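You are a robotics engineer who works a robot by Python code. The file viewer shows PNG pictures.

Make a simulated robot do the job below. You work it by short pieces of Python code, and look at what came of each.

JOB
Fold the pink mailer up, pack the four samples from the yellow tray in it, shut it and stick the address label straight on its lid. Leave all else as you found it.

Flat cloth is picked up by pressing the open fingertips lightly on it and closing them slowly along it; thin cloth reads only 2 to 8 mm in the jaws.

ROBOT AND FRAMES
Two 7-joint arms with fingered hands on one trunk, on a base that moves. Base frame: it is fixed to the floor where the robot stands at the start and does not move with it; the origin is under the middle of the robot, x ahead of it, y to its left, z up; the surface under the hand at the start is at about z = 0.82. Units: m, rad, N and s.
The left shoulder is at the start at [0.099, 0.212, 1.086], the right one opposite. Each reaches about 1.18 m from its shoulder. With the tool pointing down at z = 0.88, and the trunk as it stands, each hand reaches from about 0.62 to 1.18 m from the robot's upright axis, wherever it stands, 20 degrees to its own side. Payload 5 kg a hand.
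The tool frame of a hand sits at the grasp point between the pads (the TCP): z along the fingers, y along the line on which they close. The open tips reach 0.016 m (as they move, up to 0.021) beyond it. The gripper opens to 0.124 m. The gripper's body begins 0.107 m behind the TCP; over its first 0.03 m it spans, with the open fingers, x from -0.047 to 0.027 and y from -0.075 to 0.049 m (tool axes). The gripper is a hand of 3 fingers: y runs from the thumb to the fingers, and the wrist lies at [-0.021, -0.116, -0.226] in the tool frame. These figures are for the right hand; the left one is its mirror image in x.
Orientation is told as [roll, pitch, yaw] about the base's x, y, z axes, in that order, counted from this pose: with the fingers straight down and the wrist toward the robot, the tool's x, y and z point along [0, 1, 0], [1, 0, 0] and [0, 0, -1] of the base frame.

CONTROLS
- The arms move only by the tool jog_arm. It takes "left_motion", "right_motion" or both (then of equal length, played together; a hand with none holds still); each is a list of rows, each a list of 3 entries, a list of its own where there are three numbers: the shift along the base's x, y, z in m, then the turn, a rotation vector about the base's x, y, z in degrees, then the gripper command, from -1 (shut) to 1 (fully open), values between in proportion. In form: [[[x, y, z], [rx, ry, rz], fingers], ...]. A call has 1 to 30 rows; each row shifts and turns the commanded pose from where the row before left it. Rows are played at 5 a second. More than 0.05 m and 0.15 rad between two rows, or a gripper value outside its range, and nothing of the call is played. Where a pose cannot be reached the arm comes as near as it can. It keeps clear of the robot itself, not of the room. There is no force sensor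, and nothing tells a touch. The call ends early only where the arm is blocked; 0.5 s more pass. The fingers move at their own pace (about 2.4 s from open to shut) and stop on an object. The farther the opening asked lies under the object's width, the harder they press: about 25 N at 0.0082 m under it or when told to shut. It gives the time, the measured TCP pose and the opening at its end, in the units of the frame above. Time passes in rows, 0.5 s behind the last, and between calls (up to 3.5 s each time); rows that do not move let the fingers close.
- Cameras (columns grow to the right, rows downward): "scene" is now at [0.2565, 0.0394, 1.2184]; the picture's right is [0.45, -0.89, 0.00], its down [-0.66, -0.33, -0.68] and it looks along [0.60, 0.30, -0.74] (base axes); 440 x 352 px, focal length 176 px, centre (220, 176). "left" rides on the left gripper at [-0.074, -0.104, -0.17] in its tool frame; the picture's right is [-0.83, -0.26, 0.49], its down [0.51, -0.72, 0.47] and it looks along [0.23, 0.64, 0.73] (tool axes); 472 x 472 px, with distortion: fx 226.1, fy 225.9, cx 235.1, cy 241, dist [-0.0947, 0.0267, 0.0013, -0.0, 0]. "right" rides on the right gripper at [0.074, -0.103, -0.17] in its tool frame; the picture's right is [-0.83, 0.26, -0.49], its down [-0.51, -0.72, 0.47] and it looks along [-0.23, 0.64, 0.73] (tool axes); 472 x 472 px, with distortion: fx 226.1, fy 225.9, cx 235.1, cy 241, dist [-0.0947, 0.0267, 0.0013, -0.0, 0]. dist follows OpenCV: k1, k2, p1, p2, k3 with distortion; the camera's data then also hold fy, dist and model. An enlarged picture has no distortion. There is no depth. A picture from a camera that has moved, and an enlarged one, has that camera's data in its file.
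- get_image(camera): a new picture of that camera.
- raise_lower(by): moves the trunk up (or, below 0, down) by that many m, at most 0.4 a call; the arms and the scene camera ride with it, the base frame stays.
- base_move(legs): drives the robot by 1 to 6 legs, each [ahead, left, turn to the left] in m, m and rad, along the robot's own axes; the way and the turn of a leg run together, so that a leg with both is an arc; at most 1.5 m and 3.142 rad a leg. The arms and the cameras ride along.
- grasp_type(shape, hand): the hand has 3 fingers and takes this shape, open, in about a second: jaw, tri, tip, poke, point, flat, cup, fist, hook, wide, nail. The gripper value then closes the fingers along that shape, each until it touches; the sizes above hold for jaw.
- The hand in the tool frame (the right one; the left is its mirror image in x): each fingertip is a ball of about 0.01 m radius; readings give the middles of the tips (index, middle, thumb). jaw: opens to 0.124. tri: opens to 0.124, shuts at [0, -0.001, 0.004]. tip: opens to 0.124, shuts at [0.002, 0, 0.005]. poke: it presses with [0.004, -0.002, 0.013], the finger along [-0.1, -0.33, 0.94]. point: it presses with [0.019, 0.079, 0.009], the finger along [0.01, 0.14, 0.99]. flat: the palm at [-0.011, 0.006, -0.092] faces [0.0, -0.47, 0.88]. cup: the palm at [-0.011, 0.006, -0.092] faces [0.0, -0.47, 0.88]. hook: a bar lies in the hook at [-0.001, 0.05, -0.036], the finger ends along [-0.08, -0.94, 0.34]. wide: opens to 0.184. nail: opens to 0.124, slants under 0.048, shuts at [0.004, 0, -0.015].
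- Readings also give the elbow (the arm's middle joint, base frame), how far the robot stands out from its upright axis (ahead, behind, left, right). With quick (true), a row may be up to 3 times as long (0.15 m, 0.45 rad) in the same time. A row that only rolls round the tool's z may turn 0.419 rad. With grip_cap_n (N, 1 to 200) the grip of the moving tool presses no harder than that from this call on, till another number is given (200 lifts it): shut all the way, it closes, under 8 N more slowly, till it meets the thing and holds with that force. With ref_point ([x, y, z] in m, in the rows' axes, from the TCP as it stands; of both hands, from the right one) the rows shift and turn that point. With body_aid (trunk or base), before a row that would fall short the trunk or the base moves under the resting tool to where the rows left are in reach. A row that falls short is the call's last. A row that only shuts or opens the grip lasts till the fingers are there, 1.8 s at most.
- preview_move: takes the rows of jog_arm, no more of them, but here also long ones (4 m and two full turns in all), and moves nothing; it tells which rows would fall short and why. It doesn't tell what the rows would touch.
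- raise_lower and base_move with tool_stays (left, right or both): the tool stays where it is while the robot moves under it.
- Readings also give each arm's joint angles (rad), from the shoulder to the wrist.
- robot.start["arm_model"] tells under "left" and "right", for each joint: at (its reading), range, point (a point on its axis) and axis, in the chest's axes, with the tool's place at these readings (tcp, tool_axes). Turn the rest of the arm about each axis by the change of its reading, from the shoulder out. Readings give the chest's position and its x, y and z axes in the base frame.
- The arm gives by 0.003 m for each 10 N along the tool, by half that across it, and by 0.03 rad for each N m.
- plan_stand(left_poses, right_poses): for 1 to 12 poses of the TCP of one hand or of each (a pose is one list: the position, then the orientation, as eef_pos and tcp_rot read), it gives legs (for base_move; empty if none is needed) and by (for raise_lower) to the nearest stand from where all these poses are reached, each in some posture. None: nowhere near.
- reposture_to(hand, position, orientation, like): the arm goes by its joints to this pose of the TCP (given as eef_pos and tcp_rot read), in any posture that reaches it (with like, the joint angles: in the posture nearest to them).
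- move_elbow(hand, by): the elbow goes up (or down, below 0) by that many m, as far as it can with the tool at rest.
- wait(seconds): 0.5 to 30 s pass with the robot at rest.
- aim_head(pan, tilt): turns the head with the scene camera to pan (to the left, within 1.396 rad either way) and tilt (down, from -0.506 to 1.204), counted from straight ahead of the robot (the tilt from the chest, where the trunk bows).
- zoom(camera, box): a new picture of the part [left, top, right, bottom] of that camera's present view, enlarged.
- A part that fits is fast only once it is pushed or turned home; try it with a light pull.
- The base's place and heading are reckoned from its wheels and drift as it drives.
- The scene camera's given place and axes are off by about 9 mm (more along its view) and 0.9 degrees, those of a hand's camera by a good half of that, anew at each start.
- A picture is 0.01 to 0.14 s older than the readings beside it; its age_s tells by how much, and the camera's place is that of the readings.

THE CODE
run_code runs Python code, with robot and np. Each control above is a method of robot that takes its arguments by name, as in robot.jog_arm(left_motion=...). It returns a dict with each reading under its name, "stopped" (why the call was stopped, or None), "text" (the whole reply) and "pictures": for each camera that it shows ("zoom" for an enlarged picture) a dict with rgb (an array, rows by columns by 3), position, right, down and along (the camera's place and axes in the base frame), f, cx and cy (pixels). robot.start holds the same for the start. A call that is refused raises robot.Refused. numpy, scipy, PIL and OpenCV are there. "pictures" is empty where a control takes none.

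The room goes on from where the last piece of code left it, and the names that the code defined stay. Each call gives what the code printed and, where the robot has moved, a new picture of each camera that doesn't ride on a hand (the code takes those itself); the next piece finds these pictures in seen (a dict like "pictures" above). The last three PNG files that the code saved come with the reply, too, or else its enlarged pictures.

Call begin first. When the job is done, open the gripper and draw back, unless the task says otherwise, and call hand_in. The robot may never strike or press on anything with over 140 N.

Request:
begin()

```text
The code runs in /workdir/runs/start0.
time_s: 0.0
left_eef_pos: [0.5641, 0.4689, 1.0091]
left_tcp_rot: [-0.001, -0.001, 0.001]
left_width: 0.1236
left_shape: jaw
left_fingertips: [[-0.0096, 0.0709, 0.0038], [0.0152, 0.0718, 0.0045], [0.0006, -0.0721, 0.0017]]
left_joint angles: [0.644, 1.333, 0.529, 2.229, 1.347, -1.595, 0.524]
left_elbow: [0.1306, 0.6802, 0.9898]
right_eef_pos: [0.6675, -0.0763, 1.1126]
right_tcp_rot: [0.0, -0.002, 0.0]
right_width: 0.1236
right_shape: jaw
right_fingertips: [[0.0088, 0.0706, 0.0044], [-0.016, 0.0718, 0.0046], [-0.0006, -0.0724, 0.002]]
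right_joint angles: [2.196, 0.63, -0.951, 2.073, -1.958, 1.965, -1.941]
right_elbow: [0.5039, -0.47, 1.1064]
trunk travel left (down, up): [-0.275, 0.288]
robot x, y, heading: [-0.0046, -0.0023, -0.001]
stands out: [0.764, 0.297, 0.769, 0.562]
chest position: [0.083, 0.0003, 1.0987]
chest axes: [[0.8074, 0.0, -0.59], [0.0, 1.0, 0.0], [0.59, 0.0, 0.8074]]
head pan, tilt: [0.464, 0.829]
at 0 s; pictures: scene
```

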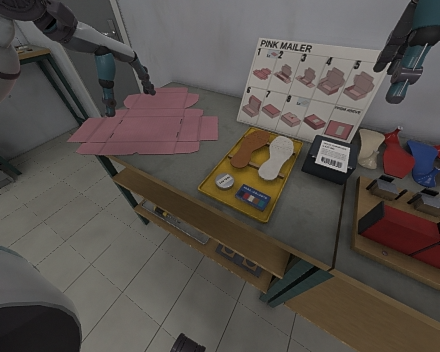

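```python
import numpy as np, json
from PIL import Image
print({k:v for k,v in robot.start.items() if k not in ('pictures','text')})
r=robot.zoom(camera='scene',box=[235,30,385,150])
Image.fromarray(r['pictures']['zoom']['rgb']).save('a.png')
print(r['pictures']['zoom']['rgb'].shape)
print({k:v for k,v in r['pictures']['zoom'].items() if k!='rgb'})
r=robot.get_image(camera='left');Image.fromarray(r['pictures']['left']['rgb']).save('b.png')
print({k:v for k,v in r['pictures']['left'].items() if k!='rgb'})
r=robot.get_image(camera='right');Image.fromarray(r['pictures']['right']['rgb']).save('c.png')
```

```text
{'stopped': None, 'time_s': 0.0, 'left_eef_pos': [0.5641, 0.4689, 1.0091], 'left_tcp_rot': [-0.001, -0.001, 0.001], 'left_width': 0.1236, 'left_shape': 'jaw', 'left_fingertips': [[-0.0096, 0.0709, 0.0038], [0.0152, 0.0718, 0.0045], [0.0006, -0.0721, 0.0017]], 'left_joint angles': [0.644, 1.333, 0.529, 2.229, 1.347, -1.595, 0.524], 'left_elbow': [0.1306, 0.6802, 0.9898], 'right_eef_pos': [0.6675, -0.0763, 1.1126], 'right_tcp_rot': [0.0, -0.002, 0.0], 'right_width': 0.1236, 'right_shape': 'jaw', 'right_fingertips': [[0.0088, 0.0706, 0.0044], [-0.016, 0.0718, 0.0046], [-0.0006, -0.0724, 0.002]], 'right_joint angles': [2.196, 0.63, -0.951, 2.073, -1.958, 1.965, -1.941], 'right_elbow': [0.5039, -0.47, 1.1064], 'trunk travel left (down, up)': [-0.275, 0.288], 'robot x, y, heading': [-0.0046, -0.0023, -0.001], 'stands out': [0.764, 0.297, 0.769, 0.562], 'chest position': [0.083, 0.0003, 1.0987], 'chest axes': [[0.8074, 0.0, -0.59], [0.0, 1.0, 0.0], [0.59, 0.0, 0.8074]], 'head pan, tilt': [0.464, 0.829], 'arm_model': {'left': {'at': [0.6435, 1.33273, 0.52849, 2.22879, 1.34757, -1.59523, 0.52412], 'range': [[-1.15192, 2.96706], [-0.40143, 2.56563], [-2.56563, 2.56563], [0.03491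, 2.51327], [-2.86234, 2.86234], [-2.00713, 2.00713], [-3.00197, 3.00197]], 'point': [[0.02, 0.1279, 0.0], [0.02, 0.2117, 0.0], [0.0403, 0.3512, -0.0271], [0.1019, 0.6809, -0.0576], [0.1468, 0.6404, 0.0751], [0.2151, 0.4902, 0.326], [0.2678, 0.4902, 0.31]], 'axis': [[0.0, -1.0, 0.0], [0.8, 0.0, 0.6], [-0.1415, -0.9718, 0.1887], [0.9069, -0.2037, -0.3689], [-0.2275, 0.5003, -0.8355], [-0.1451, -0.8658, -0.4789], [-0.9571, 0.0001, 0.2899]], 'slides': [False, False, False, False, False, False, False], 'tcp': [0.4417, 0.4688, 0.2122], 'tool_axes': [[0.0001, 1.0, 0.0], [0.8075, -0.0001, 0.5899], [0.5899, -0.0001, -0.8075]]}, 'right': {'at': [2.19545, 0.63059, -0.9519, 2.07363, -1.95826, 1.96542, -1.94098], 'range': [[-1.15192, 2.96706], [-0.40143, 2.56563], [-2.56563, 2.56563], [0.03491, 2.51327], [-2.86234, 2.86234], [-2.00713, 2.00713], [-3.00197, 3.00197]], 'point': [[0.02, -0.128, 0.0], [0.02, -0.2117, 0.0], [0.114, -0.2963, 0.0678], [0.3353, -0.4702, 0.2529], [0.3184, -0.3557, 0.3417], [0.2368, -0.0973, 0.471], [0.2894, -0.0973, 0.4552]], 'axis': [[0.0, -1.0, 0.0], [0.5848, 0.0, -0.8112], [0.6552, -0.5896, 0.4723], [-0.7538, -0.4686, 0.4607], [-0.2717, 0.8606, 0.4308], [-0.2692, 0.3618, -0.8926], [0.9574, 0.0, -0.2887]], 'slides': [False, False, False, False, False, False, False], 'tcp': [0.4634, -0.0759, 0.3575], 'tool_axes': [[0.0, 1.0, 0.0], [0.8068, 0.0, 0.5909], [0.5909, 0.0, -0.8068]]}}}
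(352, 440, 3)
{'position': array([0.2565, 0.0394, 1.2184]), 'right': array([ 0.4476, -0.8942,  0.    ]), 'down': array([-0.6589, -0.3298, -0.6761]), 'along': array([ 0.6046,  0.3026, -0.7368]), 'f': 515.0, 'cx': -44.0, 'cy': 428.3, 'age_s': 0.049}
{'position': array([0.4612, 0.3951, 1.1795]), 'right': array([-0.261 , -0.8306, -0.4921]), 'down': array([-0.7219,  0.5063, -0.4716]), 'along': array([ 0.6408,  0.2321, -0.7318]), 'f': 226.1, 'cx': 235.1, 'cy': 241.0, 'fy': 225.9, 'dist': array([-0.0947,  0.0267,  0.0013, -0.    ,  0.    ]), 'model': 'radial', 'age_s': 0.022}
at 0 s; pictures: a.png, b.png, c.png
```

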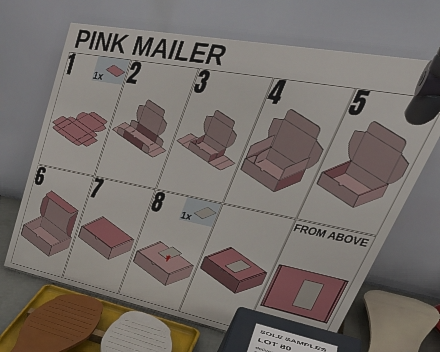

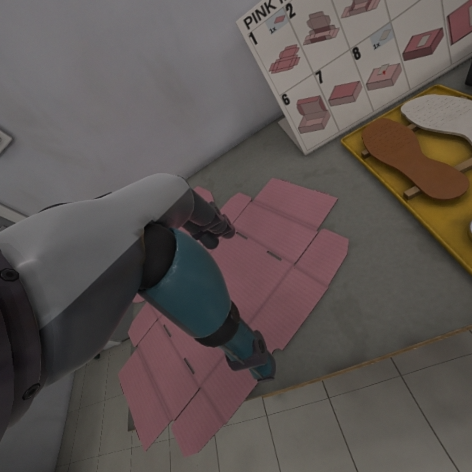

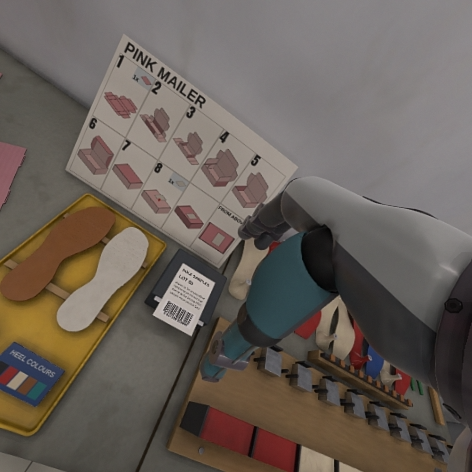

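```python
def Z(cam,box,fn=None,up=2):
    r=robot.zoom(camera=cam,box=box); p=r['pictures']['zoom']
    im=Image.fromarray(p['rgb'])
    if up!=1: im=im.resize((int(im.width*up),int(im.height*up)),Image.BICUBIC)
    if fn: im.save(fn)
    return p
Z('scene',[250,48,320,104],'a.png');Z('scene',[305,55,380,115],'b.png');Z('scene',[236,85,320,150],'c.png')
```

```text
at 0 s; pictures: a.png, b.png, c.png
```

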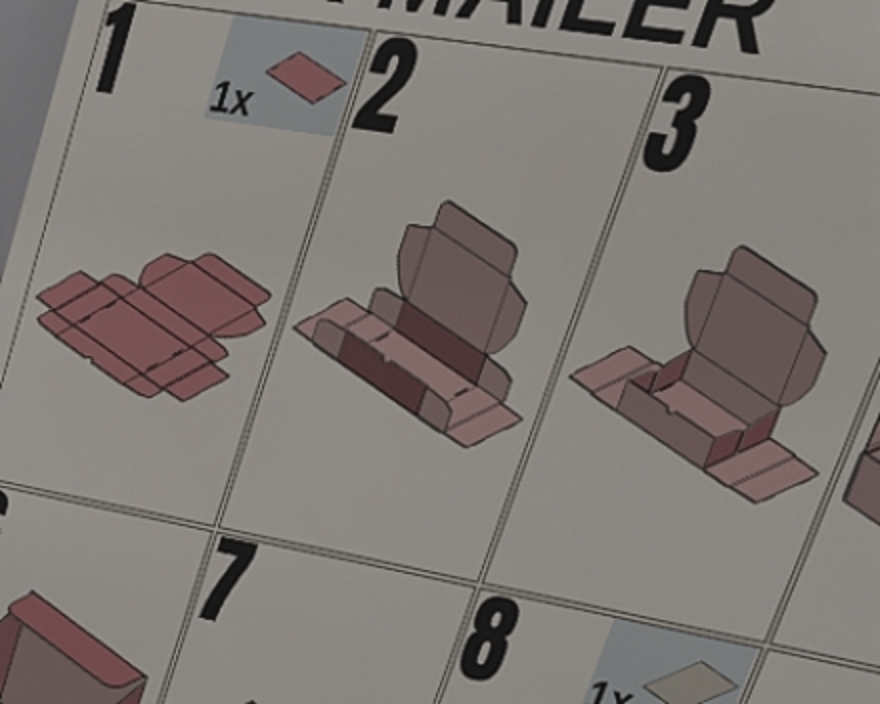

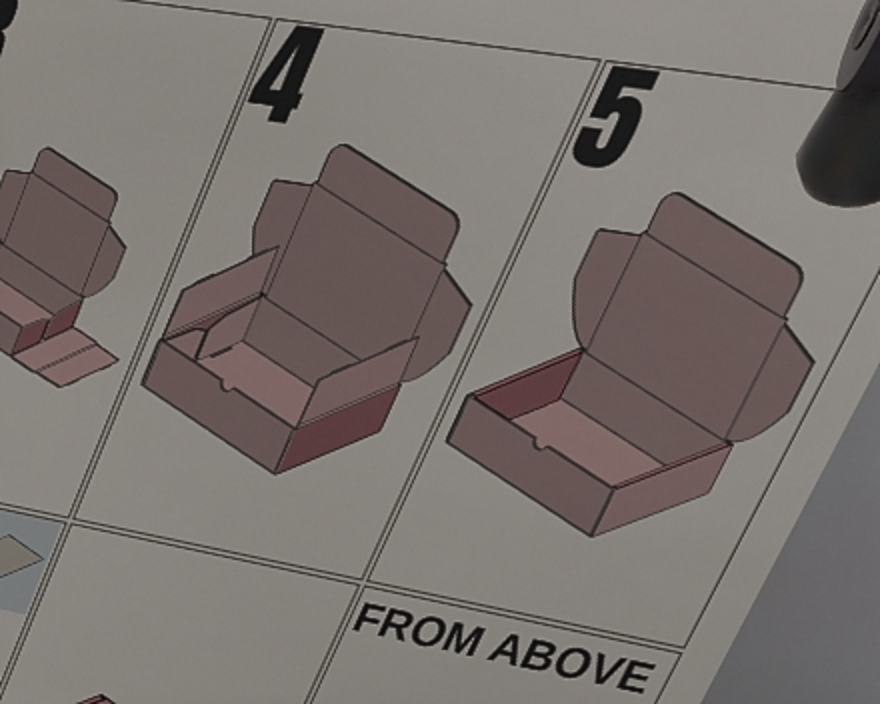

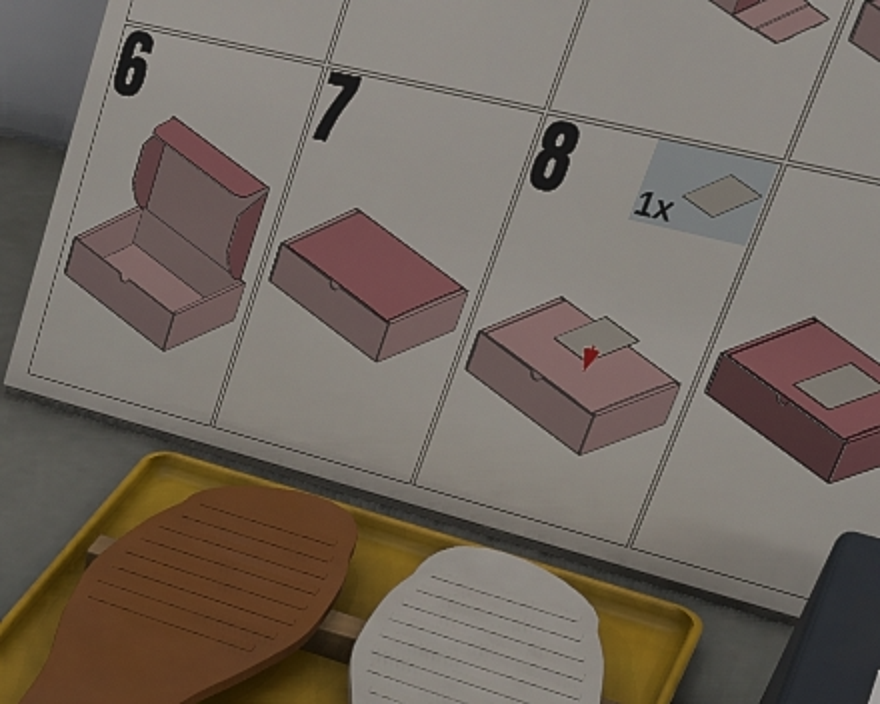

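```python
Z('scene',[295,95,375,159],'a.png');Z('scene',[190,110,365,250],'b.png');Z('scene',[55,50,235,194],'c.png')
```

```text
at 0 s; pictures: a.png, b.png, c.png
```

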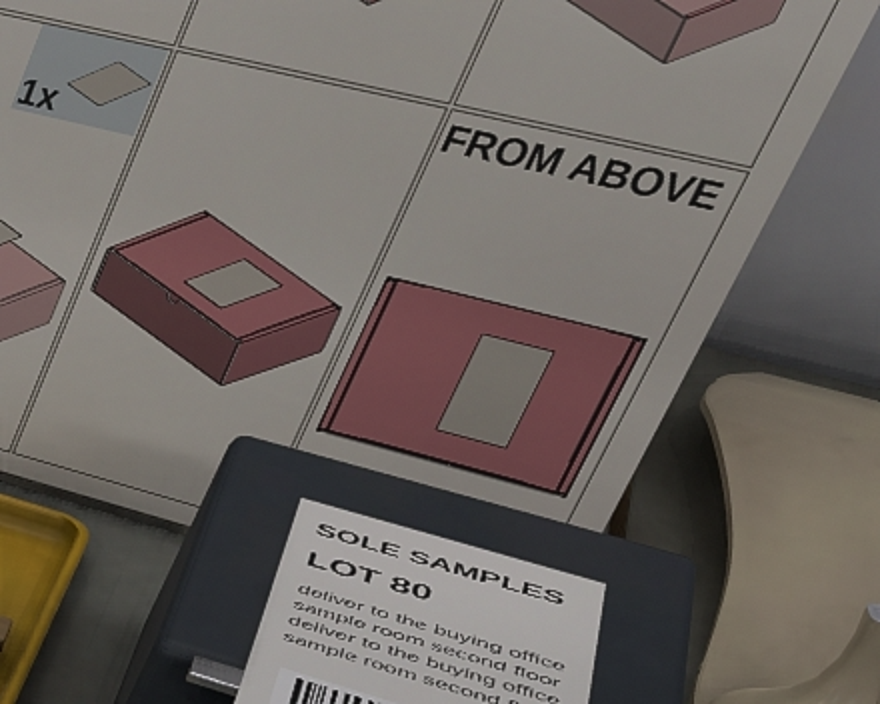

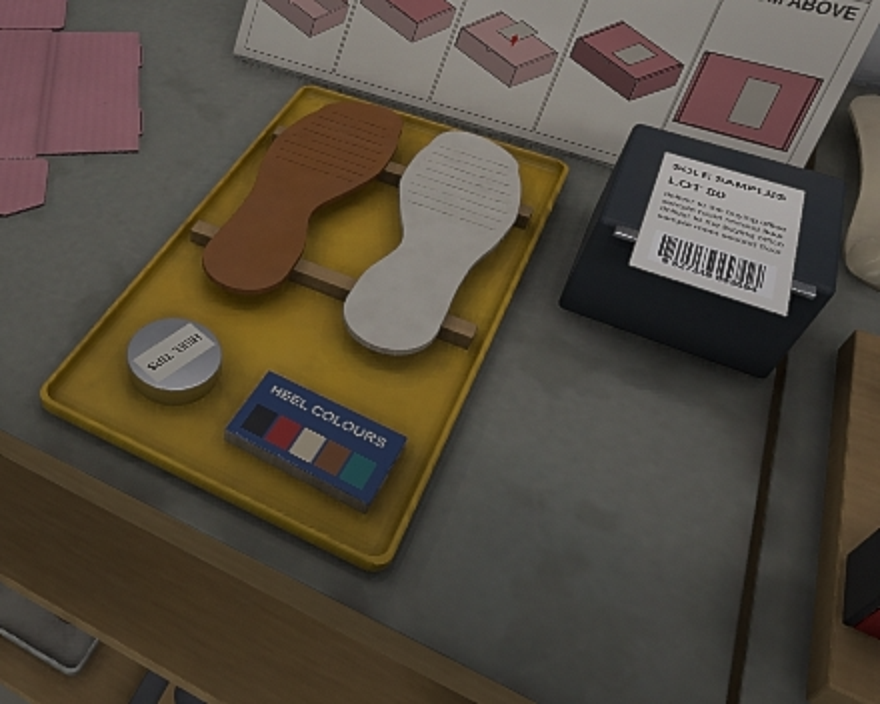

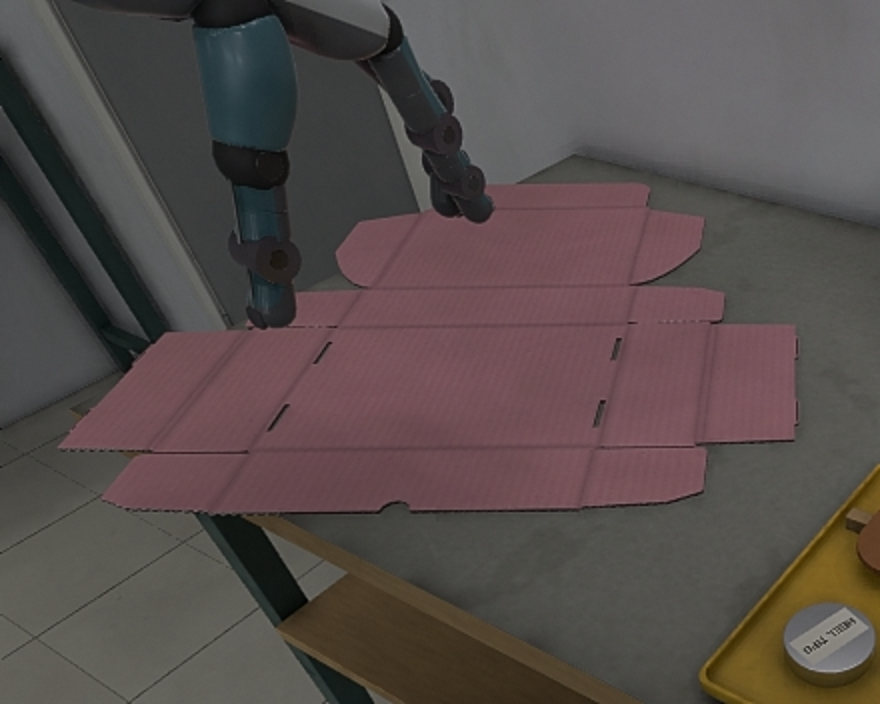

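```python
import cv2
from PIL import ImageDraw
from scipy.spatial.transform import Rotation as Rot
np.set_printoptions(precision=4,suppress=True,linewidth=160)
def proj(p,P):
    P=np.asarray(P,float); d=P-np.asarray(p['position'])
    x=d@np.asarray(p['right']);y=d@np.asarray(p['down']);z=d@np.asarray(p['along'])
    x=x/z;y=y/z
    if 'dist' in p and p['dist'] is not None:
        k1,k2,p1,p2,k3=p['dist'];r2=x*x+y*y;s=1+k1*r2+k2*r2*r2+k3*r2**3
        x,y=x*s+2*p1*x*y+p2*(r2+2*x*x),y*s+p1*(r2+2*y*y)+2*p2*x*y
    u=p['f']*x+p['cx'];v=p.get('fy',p['f'])*y+p['cy']
    return np.stack([np.where(z>0,u,-1e4),np.where(z>0,v,-1e4)],-1)
def ray(p,u,v):
    x=(u-p['cx'])/p['f'];y=(v-p['cy'])/p.get('fy',p['f'])
    if 'dist' in p and p['dist'] is not None:
        q=cv2.undistortPoints(np.array([[[x,y]]],float),np.eye(3),np.array(p['dist'],float))[0,0];x,y=q
    d=np.asarray(p['right'])*x+np.asarray(p['down'])*y+np.asarray(p['along'])
    return np.asarray(p['position']),d/np.linalg.norm(d)
def onz(p,u,v,z):
    o,d=ray(p,u,v);return o+d*(z-o[2])/d[2]
def tri(obs):
    A=np.zeros((3,3));b=np.zeros(3)
    for p,u,v in obs:
        o,d=ray(p,u,v);M=np.eye(3)-np.outer(d,d);A+=M;b+=M@o
    X=np.linalg.solve(A,b)
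    return X,[np.linalg.norm(np.cross(X-ray(p,u,v)[0],ray(p,u,v)[1])) for p,u,v in obs]
def ortho(ps,x0,x1,y0,y1,z,res=0.001,fn=None,grid=0.05,gain=1.5):
    # image up = +x, left = +y
    if isinstance(ps,dict): ps=[ps]
    xs=np.arange(x1,x0,-res);ys=np.arange(y1,y0,-res)
    X,Y=np.meshgrid(xs,ys,indexing='ij');P=np.stack([X,Y,np.full_like(X,z)],-1)
    out=np.zeros(X.shape+(3,),np.uint8)
    for p in ps:
        uv=proj(p,P).astype(np.float32);h,w=p['rgb'].shape[:2]
        im=cv2.remap(p['rgb'],uv[...,0]-0.5,uv[...,1]-0.5,cv2.INTER_CUBIC)
        m=(uv[...,0]>1)&(uv[...,0]<w-2)&(uv[...,1]>1)&(uv[...,1]<h-2)
        out[m]=im[m]
    out=np.clip(out.astype(float)*gain,0,255).astype(np.uint8)
    im=Image.fromarray(out);d=ImageDraw.Draw(im,'RGBA')
    if grid:
        for x in np.arange(np.ceil(x0/grid)*grid,x1,grid):
            r=(x1-x)/res;d.line([(0,r),(im.width,r)],fill=(0,255,255,70));d.text((2,r),'%.2f'%x,fill=(255,255,0))
        for y in np.arange(np.ceil(y0/grid)*grid,y1,grid):
            c=(y1-y)/res;d.line([(c,0),(c,im.height)],fill=(0,255,255,70));d.text((c+2,2),'%.2f'%y,fill=(255,255,0))
    if fn: im.save(fn)
    return im
def tiles(cam,box,nx,ny):
    l,t,r,b=box;w=(r-l)/nx;h=(b-t)/ny;ps=[]
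    for i in range(nx):
        for j in range(ny):
            ps.append(Z(cam,[max(0,l+i*w-3),max(0,t+j*h-3),min(440 if cam=='scene' else 472,l+(i+1)*w+3),min(352 if cam=='scene' else 472,t+(j+1)*h+3)]))
    return ps
ps0=[robot.get_image(camera='scene')['pictures']['scene']]+tiles('scene',[60,70,380,280],4,3)
ortho(ps0,0.3,1.05,-0.3,0.95,0.82,0.001,'a.png')
```

```text
at 0 s; pictures: a.png
```

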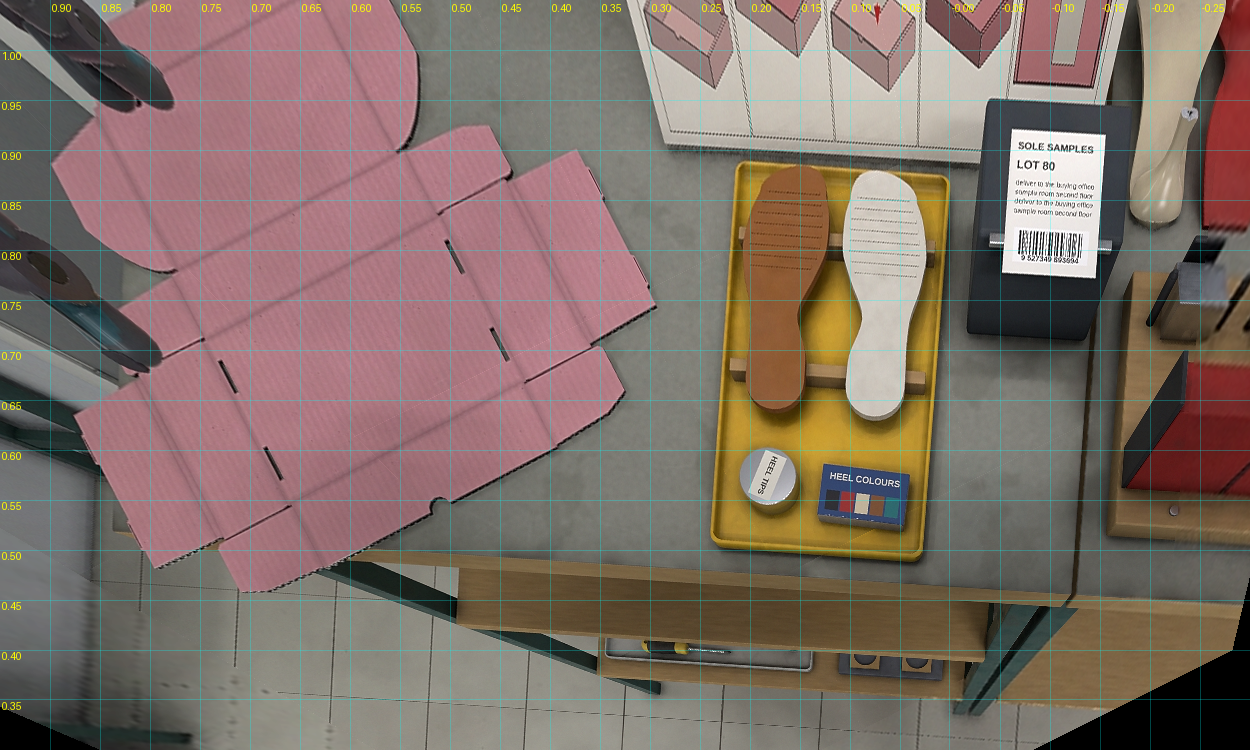

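```python
ims=[]
for pan,tilt in [(1.1,0.9),(0.0,1.2),(-0.7,0.8),(0.7,0.6)]:
    r=robot.aim_head(pan=pan,tilt=tilt)
    p=r['pictures'].get('scene') or robot.get_image(camera='scene')['pictures']['scene']
    ims.append(p['rgb'])
print(r['text'])
im=np.vstack([np.hstack(ims[:2]),np.hstack(ims[2:])])
Image.fromarray(np.clip(im*1.4,0,255).astype(np.uint8)).resize((1320,1056),Image.BICUBIC).save('a.png')
```

```text
time_s: 6.5
left_eef_pos: [0.5641, 0.4689, 1.0091]
left_tcp_rot: [-0.001, -0.001, 0.001]
left_width: 0.1236
left_shape: jaw
left_fingertips: [[-0.0096, 0.0709, 0.0038], [0.0152, 0.0718, 0.0045], [0.0006, -0.0721, 0.0017]]
left_joint angles: [0.644, 1.333, 0.529, 2.229, 1.347, -1.595, 0.524]
left_elbow: [0.1306, 0.6802, 0.9898]
right_eef_pos: [0.6675, -0.0764, 1.1126]
right_tcp_rot: [0.0, -0.002, 0.0]
right_width: 0.1236
right_shape: jaw
right_fingertips: [[0.0088, 0.0706, 0.0044], [-0.016, 0.0718, 0.0046], [-0.0006, -0.0724, 0.002]]
right_joint angles: [2.196, 0.63, -0.951, 2.073, -1.958, 1.965, -1.941]
right_elbow: [0.5039, -0.47, 1.1064]
trunk travel left (down, up): [-0.275, 0.288]
robot x, y, heading: [-0.0046, -0.0023, -0.001]
stands out: [0.764, 0.297, 0.769, 0.562]
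chest position: [0.083, 0.0003, 1.0987]
chest axes: [[0.8074, 0.0, -0.59], [0.0, 1.0, 0.0], [0.59, 0.0, 0.8074]]
head pan, tilt: [0.7, 0.6]
at 7 s; pictures: scene, a.png
```

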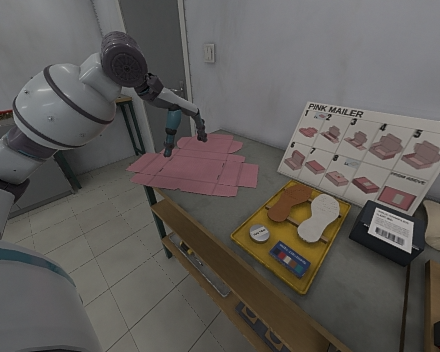

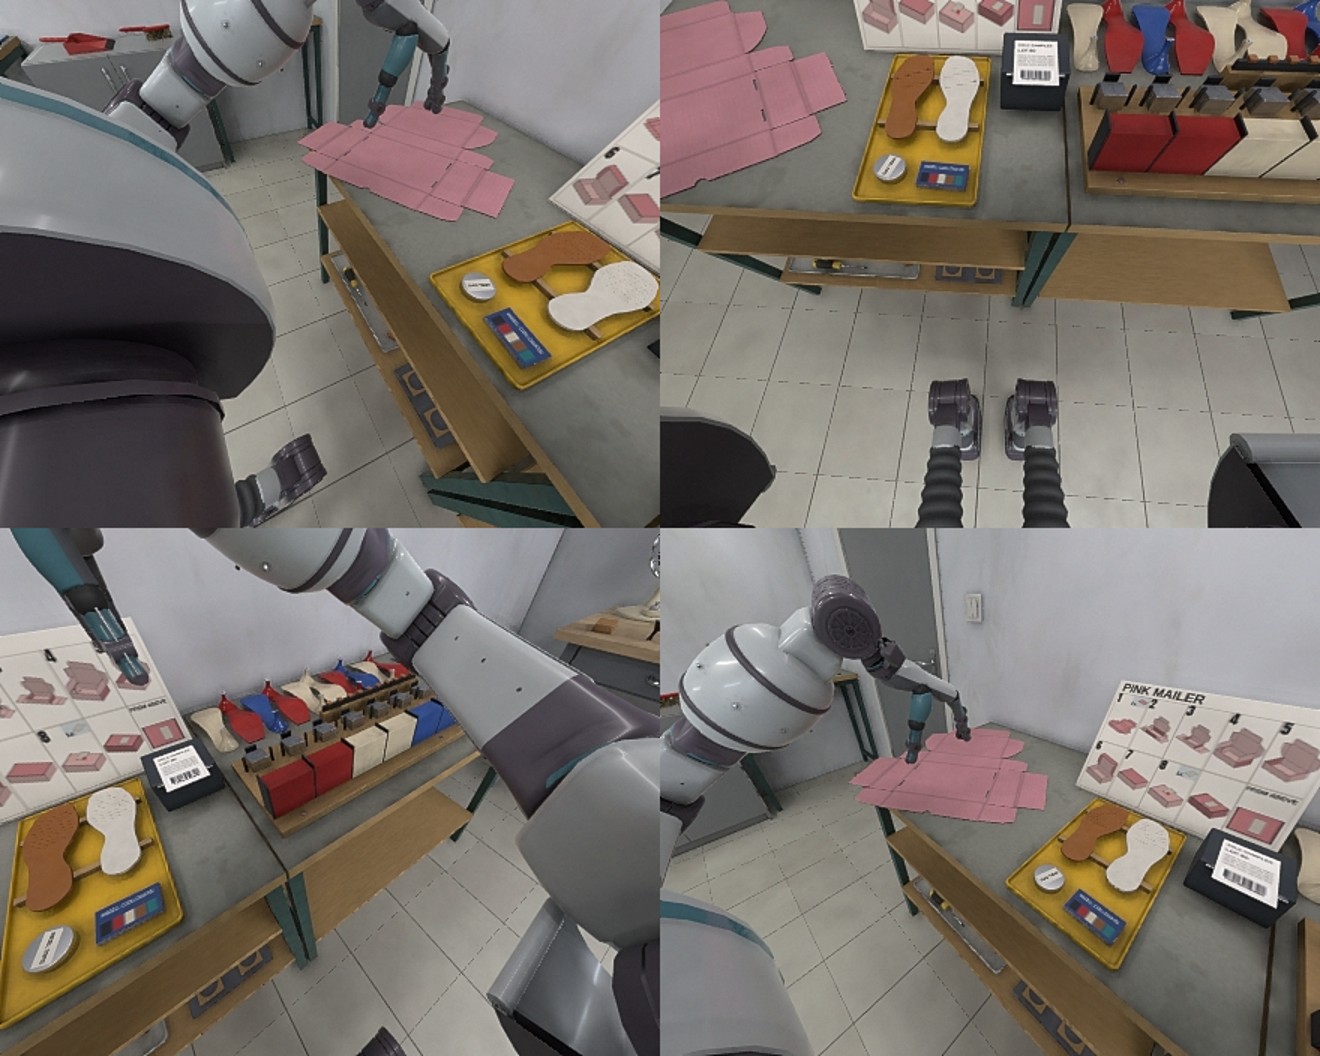

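```python
R0=np.array([[0,1,0],[1,0,0],[0,0,-1.]]).T
def RPY(r,p,y,deg=True): return Rot.from_euler('xyz',[r,p,y],degrees=deg).as_matrix()@R0
def toRPY(R): return Rot.from_matrix(R@R0.T).as_euler('xyz')
S={}
def upd(r):
    for k,v in r.items():
        if k not in('pictures','text'): S[k]=v
    return r
upd(r)
def pose(h): return np.array(S[h+'_eef_pos']),RPY(*S[h+'_tcp_rot'],deg=False)
G={'left':1.0,'right':1.0}
CMD={h:pose(h) for h in('left','right')}
def sync(*hs):
    for h in hs or('left','right'): CMD[h]=pose(h)
def st():
    for h in('left','right'):
        p,R=pose(h);e=p-CMD[h][0];er=Rot.from_matrix(R@CMD[h][1].T).as_rotvec(degrees=True)
        print(h,p,np.degrees(S[h+'_tcp_rot']).round(1),'w',S[h+'_width'],S[h+'_shape'],'err mm',(e*1000).round(1),'deg',er.round(1))
    if S.get('stopped'): print('STOPPED',S['stopped'])
def interp(p0,Ra,g0,p1,Rb,g1,n):
    rv=Rot.from_matrix(Rb@Ra.T).as_rotvec()
    return [(p0+(p1-p0)*k/n,Rot.from_rotvec(rv*k/n).as_matrix()@Ra,g0+(g1-g0)*k/n) for k in range(1,n+1)]
def nsteps(p0,Ra,p1,Rb,v,w):
    return max(1,int(np.ceil(np.linalg.norm(p1-p0)/v-1e-6)),int(np.ceil(Rot.from_matrix(Rb@Ra.T).magnitude()/w-1e-6)))
def rows(h,path):
    p,R=CMD[h];out=[]
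    for q,Q,g in path:
        out.append([[float(a) for a in q-p],[float(a) for a in Rot.from_matrix(Q@R.T).as_rotvec(degrees=True)],float(np.clip(g,-1,1))]);p,R=q,Q
    return out
def play(paths,**kw):
    n=max(len(v) for v in paths.values())
    paths={h:v+[v[-1]]*(n-len(v)) for h,v in paths.items()}
    for i in range(0,n,30):
        a={h+'_motion':rows(h,v[i:i+30]) for h,v in paths.items()}
        r=upd(robot.jog_arm(**a,**kw))
        for h,v in paths.items():
            q=v[i:i+30][-1];CMD[h]=(q[0],q[1]);G[h]=q[2]
        if r['stopped']:
            print('STOP:',r['stopped']);sync(*paths.keys());return r
    return r
def mkpath(h,wps,v=0.03,w=0.12):
    p,R=CMD[h];g=G[h];path=[]
    for wp in wps:
        q=np.array(wp[0],float) if wp[0] is not None else p
        Q=wp[1] if len(wp)>1 and wp[1] is not None else R
        g1=wp[2] if len(wp)>2 and wp[2] is not None else g
        path+=interp(p,R,g,q,Q,g1,nsteps(p,R,q,Q,v,w));p,R,g=q,Q,g1
    return path
def go(h,p=None,R=None,g=None,v=0.03,w=0.12,**kw): return play({h:mkpath(h,[(p,R,g)],v,w)},**kw)
def gow(h,wps,v=0.03,w=0.12,**kw): return play({h:mkpath(h,wps,v,w)},**kw)
def rel(h,d,v=0.03,**kw): return go(h,CMD[h][0]+np.array(d,float),v=v,**kw)
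def pic(cam): return robot.get_image(camera=cam)['pictures'][cam]
def save(p,fn,up=2,gain=1.4):
    a=p['rgb'] if isinstance(p,dict) else p
    im=Image.fromarray(np.clip(a*gain,0,255).astype(np.uint8));im=im.resize((int(im.width*up),int(im.height*up)),Image.BICUBIC);im.save(fn);return im
r=go('left',[0.60,0.42,1.12]);print(r['text']);print(r['pictures'].keys())
r=upd(robot.base_move(legs=[[0,0.52,0]]));print(r['text']);sync()
r=upd(robot.aim_head(pan=0.05,tilt=0.75))
```

```text
time_s: 8.0
left_eef_pos: [0.6003, 0.4164, 1.1177]
left_tcp_rot: [0.001, 0.001, 0.001]
left_width: 0.1236
left_shape: jaw
left_fingertips: [[-0.0096, 0.0709, 0.0038], [0.0152, 0.0718, 0.0045], [0.0006, -0.0721, 0.0017]]
left_joint angles: [0.641, 1.819, 0.457, 2.112, 1.646, -1.306, 0.66]
left_elbow: [0.1297, 0.6706, 1.2192]
right_eef_pos: [0.6676, -0.0765, 1.1125]
right_tcp_rot: [0.0, -0.002, 0.0]
right_width: 0.1237
right_shape: jaw
right_fingertips: [[0.0088, 0.0706, 0.0044], [-0.016, 0.0718, 0.0046], [-0.0006, -0.0724, 0.002]]
right_joint angles: [2.196, 0.63, -0.951, 2.073, -1.958, 1.965, -1.941]
right_elbow: [0.5039, -0.47, 1.1064]
left joints allow a turn about the tool's z of: [3.316, -2.618]
trunk travel left (down, up): [-0.275, 0.288]
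robot x, y, heading: [-0.0046, -0.0024, -0.001]
stands out: [0.764, 0.297, 0.762, 0.562]
chest position: [0.083, 0.0002, 1.0986]
chest axes: [[0.8073, 0.0, -0.5901], [0.0, 1.0, 0.0], [0.5901, 0.0, 0.8073]]
head pan, tilt: [0.7, 0.6]
dict_keys([])
time_s: 12.8
left_eef_pos: [0.5979, 0.9321, 1.1182]
left_tcp_rot: [-0.002, -0.001, 0.003]
left_width: 0.1236
left_shape: jaw
left_fingertips: [[-0.0096, 0.0709, 0.0038], [0.0152, 0.0718, 0.0045], [0.0006, -0.0721, 0.0017]]
left_joint angles: [0.641, 1.817, 0.457, 2.112, 1.646, -1.306, 0.66]
left_elbow: [0.1249, 1.1844, 1.219]
right_eef_pos: [0.6644, 0.4395, 1.1132]
right_tcp_rot: [-0.002, -0.002, 0.002]
right_width: 0.1237
right_shape: jaw
right_fingertips: [[0.0088, 0.0706, 0.0044], [-0.016, 0.0718, 0.0046], [-0.0006, -0.0724, 0.002]]
right_joint angles: [2.196, 0.63, -0.953, 2.073, -1.958, 1.965, -1.941]
right_elbow: [0.5001, 0.0451, 1.1065]
trunk travel left (down, up): [-0.275, 0.288]
robot x, y, heading: [-0.0014, 0.5123, -0.002]
stands out: [0.764, 0.297, 0.763, 0.561]
chest position: [0.0803, 0.5146, 1.0986]
chest axes: [[0.8074, 0.0002, -0.59], [-0.0011, 1.0, -0.0011], [0.59, 0.0016, 0.8074]]
head pan, tilt: [0.7, 0.6]
at 14 s; pictures: scene
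```

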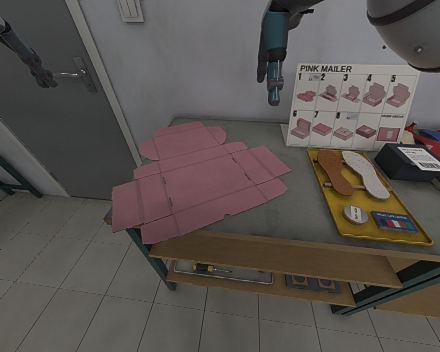

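```python
psA=[pic('scene')]+tiles('scene',[100,110,300,250],3,2)
r=upd(robot.raise_lower(by=0.2));print(r['text']);sync()
r=upd(robot.aim_head(pan=0.0,tilt=0.85))
p=pic('scene');print({k:v for k,v in p.items() if k!='rgb'})
c=proj(p,[[0.45,0.95,0.82],[1.2,0.95,.82],[1.2,0.2,.82],[.45,.2,.82]]);print(c)
psB=[p]+tiles('scene',[int(c[:,0].min()),int(c[:,1].min()),int(c[:,0].max()),int(c[:,1].max())],3,2)
ortho(psA,0.4,1.25,0.15,1.0,0.82,0.001,'a.png')
ortho(psB,0.4,1.25,0.15,1.0,0.82,0.001,'b.png')
```

```text
time_s: 17.4
left_eef_pos: [0.5988, 0.9297, 1.3185]
left_tcp_rot: [-0.001, 0.002, 0.0]
left_width: 0.1236
left_shape: jaw
left_fingertips: [[-0.0096, 0.0709, 0.0038], [0.0152, 0.0718, 0.0045], [0.0006, -0.0721, 0.0017]]
left_joint angles: [0.386, 1.986, 0.351, 2.028, 1.728, -1.121, 0.627]
left_elbow: [0.0946, 1.1593, 1.4867]
right_eef_pos: [0.6671, 0.438, 1.3129]
right_tcp_rot: [-0.002, 0.003, 0.001]
right_width: 0.1237
right_shape: jaw
right_fingertips: [[0.0088, 0.0706, 0.0044], [-0.016, 0.0718, 0.0046], [-0.0006, -0.0724, 0.002]]
right_joint angles: [2.075, 0.661, -1.107, 1.979, -1.923, 1.827, -1.972]
right_elbow: [0.4512, 0.0341, 1.3411]
trunk travel left (down, up): [-0.475, 0.088]
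robot x, y, heading: [-0.0012, 0.512, -0.002]
stands out: [0.764, 0.26, 0.739, 0.569]
chest position: [0.0403, 0.512, 1.2913]
chest axes: [[0.9197, 0.0009, -0.3927], [-0.0011, 1.0, -0.0002], [0.3927, 0.0006, 0.9197]]
head pan, tilt: [0.051, 0.749]
{'position': array([0.2007, 0.5131, 1.4293]), 'right': array([ 0.0019, -1.    ,  0.    ]), 'down': array([-0.7503, -0.0014, -0.6611]), 'along': array([ 0.6611,  0.0013, -0.7503]), 'f': 175.6, 'cx': 220.0, 'cy': 176.0, 'age_s': 0.043}
[[ 96.8967 236.6867]
 [151.6982 121.4249]
 [269.5027 121.5423]
 [308.5888 237.0785]]
at 18 s; pictures: scene, a.png, b.png
```

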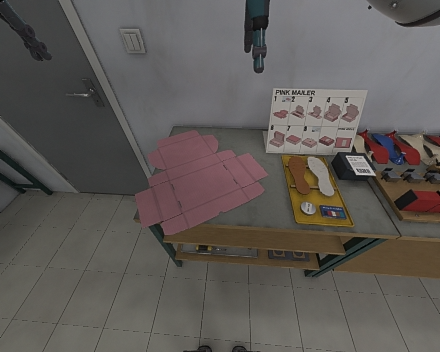

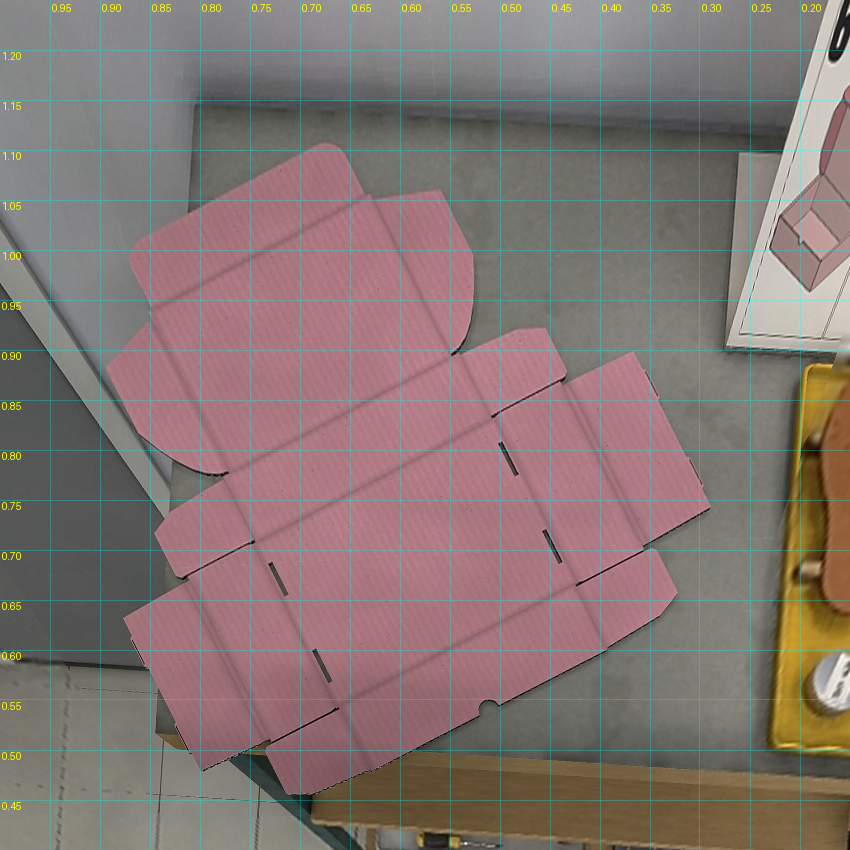

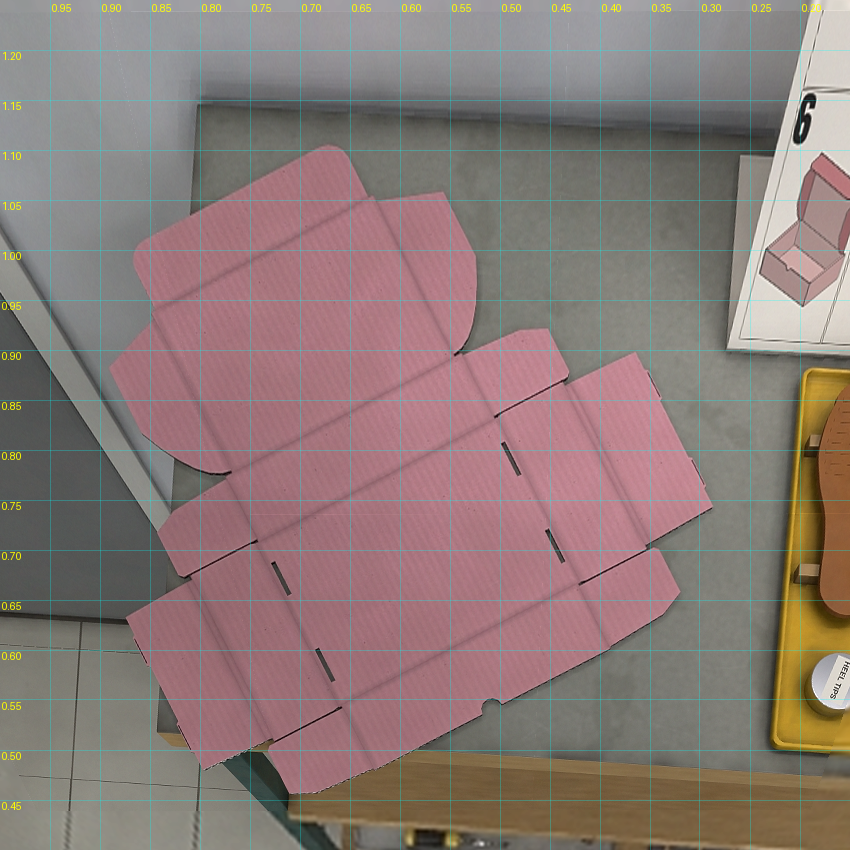

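```python
r=upd(robot.base_move(legs=[[-0.10,0.03,0]]));sync()
r=go('right',[0.62,0.45,1.25],RPY(0,0,70));st()
print(r['text'])
r=upd(robot.aim_head(pan=-0.2,tilt=0.2))
ims=[]
def handshot(h,size=0.2,c=None):
    p=pic('scene');P,R=pose(h)
    c=P+R@np.array([0,0,-0.07]) if c is None else np.array(c)
    uv=proj(p,c);d=(c-p['position'])@p['along'];s=p['f']*size/d
    return Z('scene',[int(max(0,uv[0]-s)),int(max(0,uv[1]-s*.8)),int(min(440,uv[0]+s)),int(min(352,uv[1]+s*.8))])
def mark(p,pts,up=1,col=(0,255,0),gain=1.4,im=None):
    if im is None: im=Image.fromarray(np.clip(p['rgb']*gain,0,255).astype(np.uint8)).resize((int(p['rgb'].shape[1]*up),int(p['rgb'].shape[0]*up)),Image.BICUBIC)
    d=ImageDraw.Draw(im)
    for q in pts:
        u,v=proj(p,q)*up;d.ellipse([u-2,v-2,u+2,v+2],outline=col)
    return im
def tips(h):
    P,R=pose(h);return [P+R@np.array(t) for t in S[h+'_fingertips']]
for sh,g in [('jaw',1),('jaw',-1),('poke',None),('point',None),('flat',None),('hook',None),('nail',1),('nail',-0.3),('nail',-1)]:
    if sh!=S['right_shape']: upd(robot.grasp_type(shape=sh,hand='right'));G['right']=1;sync('right')
    if g is not None and g!=1: go('right',g=g);upd(robot.wait(seconds=1))
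    print(sh,g,S['right_width'],S['right_fingertips'])
    p=handshot('right',0.17);ims.append(np.array(mark(p,tips('right')+[pose('right')[0]]).resize((440,352))))
Image.fromarray(np.vstack([np.hstack(ims[i:i+3]) for i in(0,3,6)])).save('a.png')
```

```text
left [0.4962 0.961  1.3194] [-0.1  0.   0. ] w 0.1239 jaw err mm [-0.7  0.5  2.4] deg [0. 0. 0.]
right [0.6061 0.4544 1.2669] [-0.2 -0.1 51.8] w 0.1238 jaw err mm [-13.9   4.4  16.9] deg [  0.   -0.2 -18.2]
time_s: 22.5
left_eef_pos: [0.4962, 0.961, 1.3194]
left_tcp_rot: [-0.001, 0.0, 0.0]
left_width: 0.1239
left_shape: jaw
left_fingertips: [[-0.0096, 0.0709, 0.0038], [0.0152, 0.0718, 0.0045], [0.0006, -0.0721, 0.0017]]
left_joint angles: [0.389, 1.986, 0.353, 2.028, 1.73, -1.122, 0.625]
left_elbow: [-0.0073, 1.1882, 1.4864]
right_eef_pos: [0.6061, 0.4544, 1.2669]
right_tcp_rot: [-0.003, -0.002, 0.904]
right_width: 0.1238
right_shape: jaw
right_fingertips: [[0.0088, 0.0706, 0.0044], [-0.016, 0.0718, 0.0046], [-0.0006, -0.0724, 0.002]]
right_joint angles: [1.963, 0.763, -1.098, 1.796, -1.562, 1.386, -3.005]
right_elbow: [0.3249, 0.0232, 1.2912]
right hand out of reach, approached as far as the arm can: row 9 (row 9: joint 7 at its end (1 is at the shoulder); short by 0.006 m and 0.087 rad)
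right joints allow a turn about the tool's z of: [6.109, 0.0]
trunk travel left (down, up): [-0.474, 0.09]
robot x, y, heading: [-0.1025, 0.5433, -0.005]
stands out: [0.79, 0.26, 0.739, 0.612]
chest position: [-0.0628, 0.5434, 1.2905]
chest axes: [[0.9193, 0.0006, -0.3936], [-0.0006, 1.0, 0.0], [0.3936, 0.0003, 0.9193]]
head pan, tilt: [0.0, 0.848]
jaw 1 0.1238 [[0.0088, 0.0706, 0.0044], [-0.016, 0.0718, 0.0046], [-0.0006, -0.0724, 0.002]]
jaw -1 0.0 [[0.013, 0.0038, 0.0045], [-0.0151, 0.0015, 0.0027], [0.0004, -0.0042, 0.002]]
poke None 0.0 [[0.0047, -0.0002, 0.0043], [-0.0131, -0.0039, -0.0505], [0.0209, 0.0017, -0.0434]]
point None 0.0 [[0.017, 0.0784, 0.0], [-0.0138, -0.0091, -0.0664], [0.0317, 0.0448, -0.0275]]
flat None 0.1192 [[0.0166, 0.1172, -0.0286], [-0.0152, 0.1234, -0.0154], [0.0528, 0.0691, -0.0575]]
hook None 0.0398 [[0.0115, 0.0465, -0.0181], [-0.0155, 0.0504, -0.0119], [0.0619, 0.0609, -0.0534]]
nail 1 0.1128 [[0.0016, 0.0678, 0.0035], [-0.0128, -0.0025, -0.0513], [0.0055, -0.0675, 0.0043]]
nail -0.3 0.0428 [[0.0025, 0.0307, -0.0148], [-0.013, -0.0037, -0.0571], [0.0019, -0.0314, -0.017]]
nail -1 0.0001 [[0.0064, 0.0035, -0.0153], [-0.0126, -0.004, -0.0689], [0.0033, -0.0091, -0.0172]]
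at 43 s; pictures: scene, a.png
```

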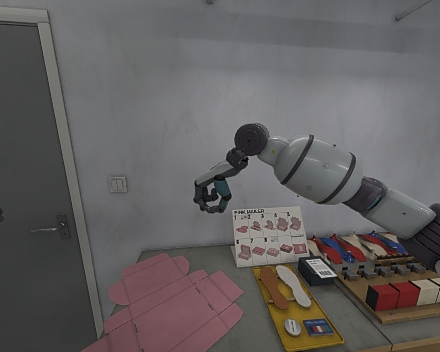

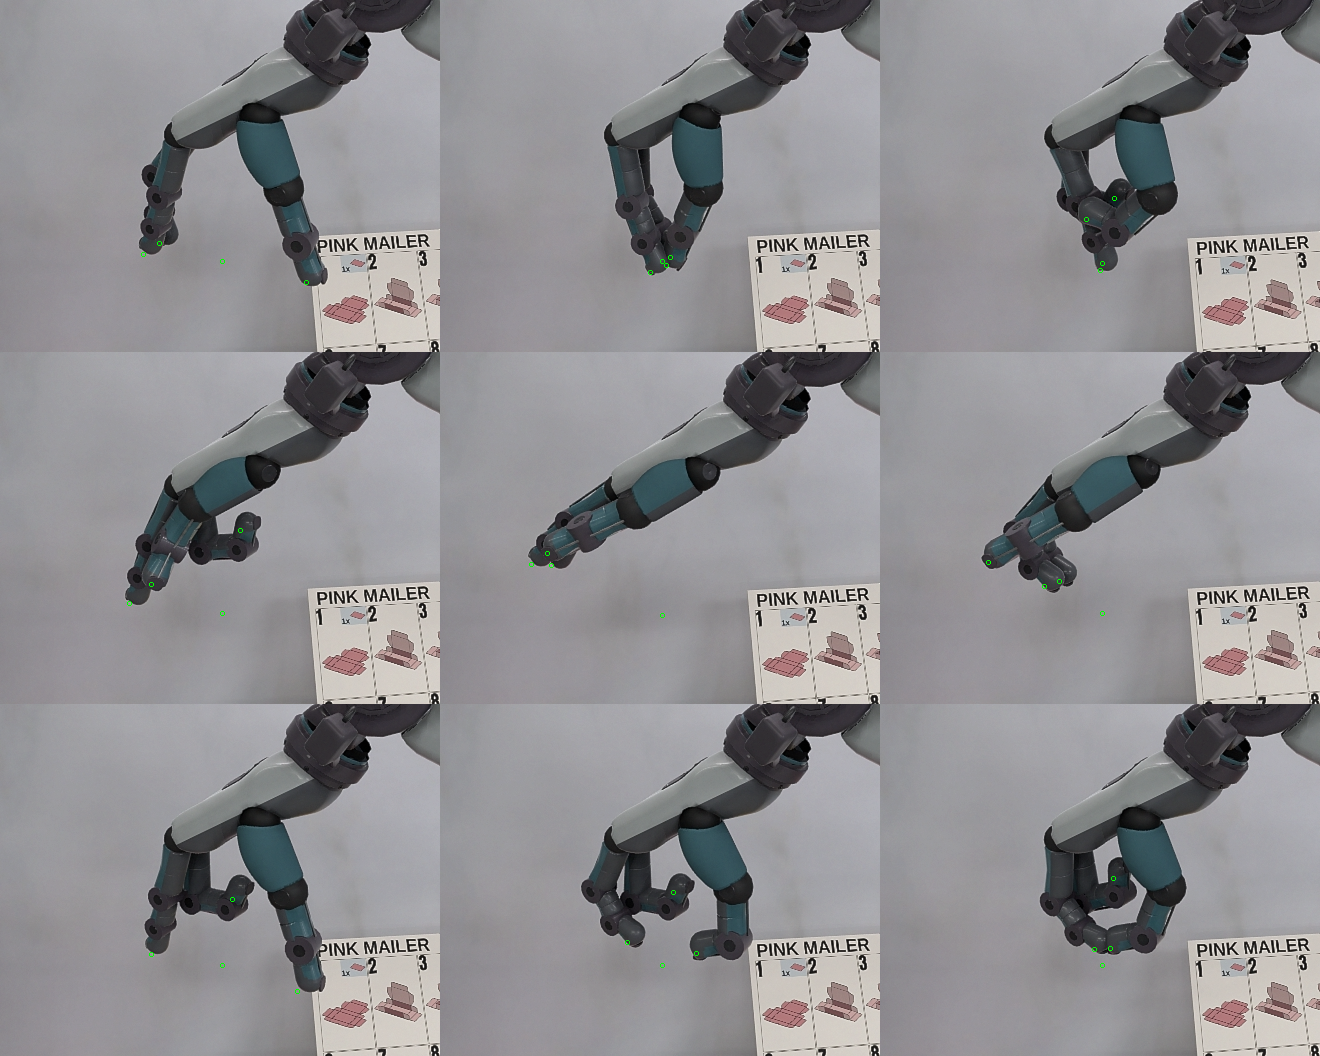

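```python
sync()
def play(paths,**kw):
    n=max(len(v) for v in paths.values())
    paths={h:v+[v[-1]]*(n-len(v)) for h,v in paths.items()}
    for i in range(0,n,30):
        a={h+'_motion':rows(h,v[i:i+30]) for h,v in paths.items()}
        r=upd(robot.jog_arm(**a,**kw))
        for h,v in paths.items():
            q=v[i:i+30][-1];CMD[h]=(q[0],q[1]);G[h]=q[2]
        known=('time_s','left_','right_','trunk travel','robot x','stands out','chest','head pan','left joints allow','right joints allow')
        extra=[l for l in r['text'].split('\n') if l.strip() and not l.startswith(known)]
        if r['stopped'] or extra: print('NOTE:',r['stopped'],extra)
        if r['stopped'] or any('out of reach' in l for l in extra):
            sync(*paths.keys());r['bad']=True;return r
    return r
AM=robot.start['arm_model']
def fk(h,q,full=False):
    m=AM[h];R=np.eye(3);t=np.zeros(3);pts=[];axs=[]
    for i in range(7):
        a=np.array(m['axis'][i]);a=a/np.linalg.norm(a);c=np.array(m['point'][i])
        pts.append(R@c+t);axs.append(R@a)
        Ri=Rot.from_rotvec(a*(q[i]-m['at'][i])).as_matrix()
        t=R@(c-Ri@c)+t;R=R@Ri
    C=np.array(S['chest axes']).T;c0=np.array(S['chest position'])
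    P=C@(R@np.array(m['tcp'])+t)+c0;RR=C@R@np.array(m['tool_axes']).T
    if full: return P,RR,np.array(pts)@C.T+c0,np.array(axs)@C.T
    return P,RR
def ik(h,P,R,q0,it=80):
    q=np.array(q0,float);rg=np.array(AM[h]['range'])
    for k in range(it):
        p,Rr,pts,ax=fk(h,q,True)
        e=np.r_[P-p,0.3*Rot.from_matrix(R@Rr.T).as_rotvec()]
        if np.linalg.norm(e)<2e-4: break
        J=np.vstack([np.cross(ax,p-pts).T,0.3*ax.T])
        dq=J.T@np.linalg.solve(J@J.T+1e-3*np.eye(6),e)
        dq*=min(1,0.3/np.abs(dq).max())
        q=np.clip(q+dq,rg[:,0]+.02,rg[:,1]-.02)
    return q,np.linalg.norm(e)
for h in('left','right'): print(fk(h,S[h+'_joint angles'])[0],pose(h)[0])
ims=[]
for sh,g in [('nail',-0.3),('hook',1),('jaw',1)]:
    if sh!=S['right_shape']: upd(robot.grasp_type(shape=sh,hand='right'));G['right']=1;sync('right')
    if g!=1: go('right',g=g);upd(robot.wait(seconds=1))
    p=handshot('right',0.085,np.mean(tips('right')[::2],0));ims.append(np.array(mark(p,[],1.5,gain=2).resize((660,528))))
p=pic('right');uv=proj(p,tips('right')[2]);print(uv)
p=Z('right',[int(uv[0]-60),int(uv[1]-70),int(uv[0]+60),int(uv[1]+50)]);ims.append(np.array(mark(p,tips('right'),1.4,gain=2).resize((660,528))))
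Image.fromarray(np.vstack([np.hstack(ims[i:i+2]) for i in(0,2)])).save('a.png')
```

```text
[0.4959 0.9602 1.3192] [0.4966 0.9609 1.3191]
[0.6057 0.4543 1.2654] [0.6073 0.454  1.2657]
[205.7482 354.5621]
at 50 s; pictures: scene, a.png
```

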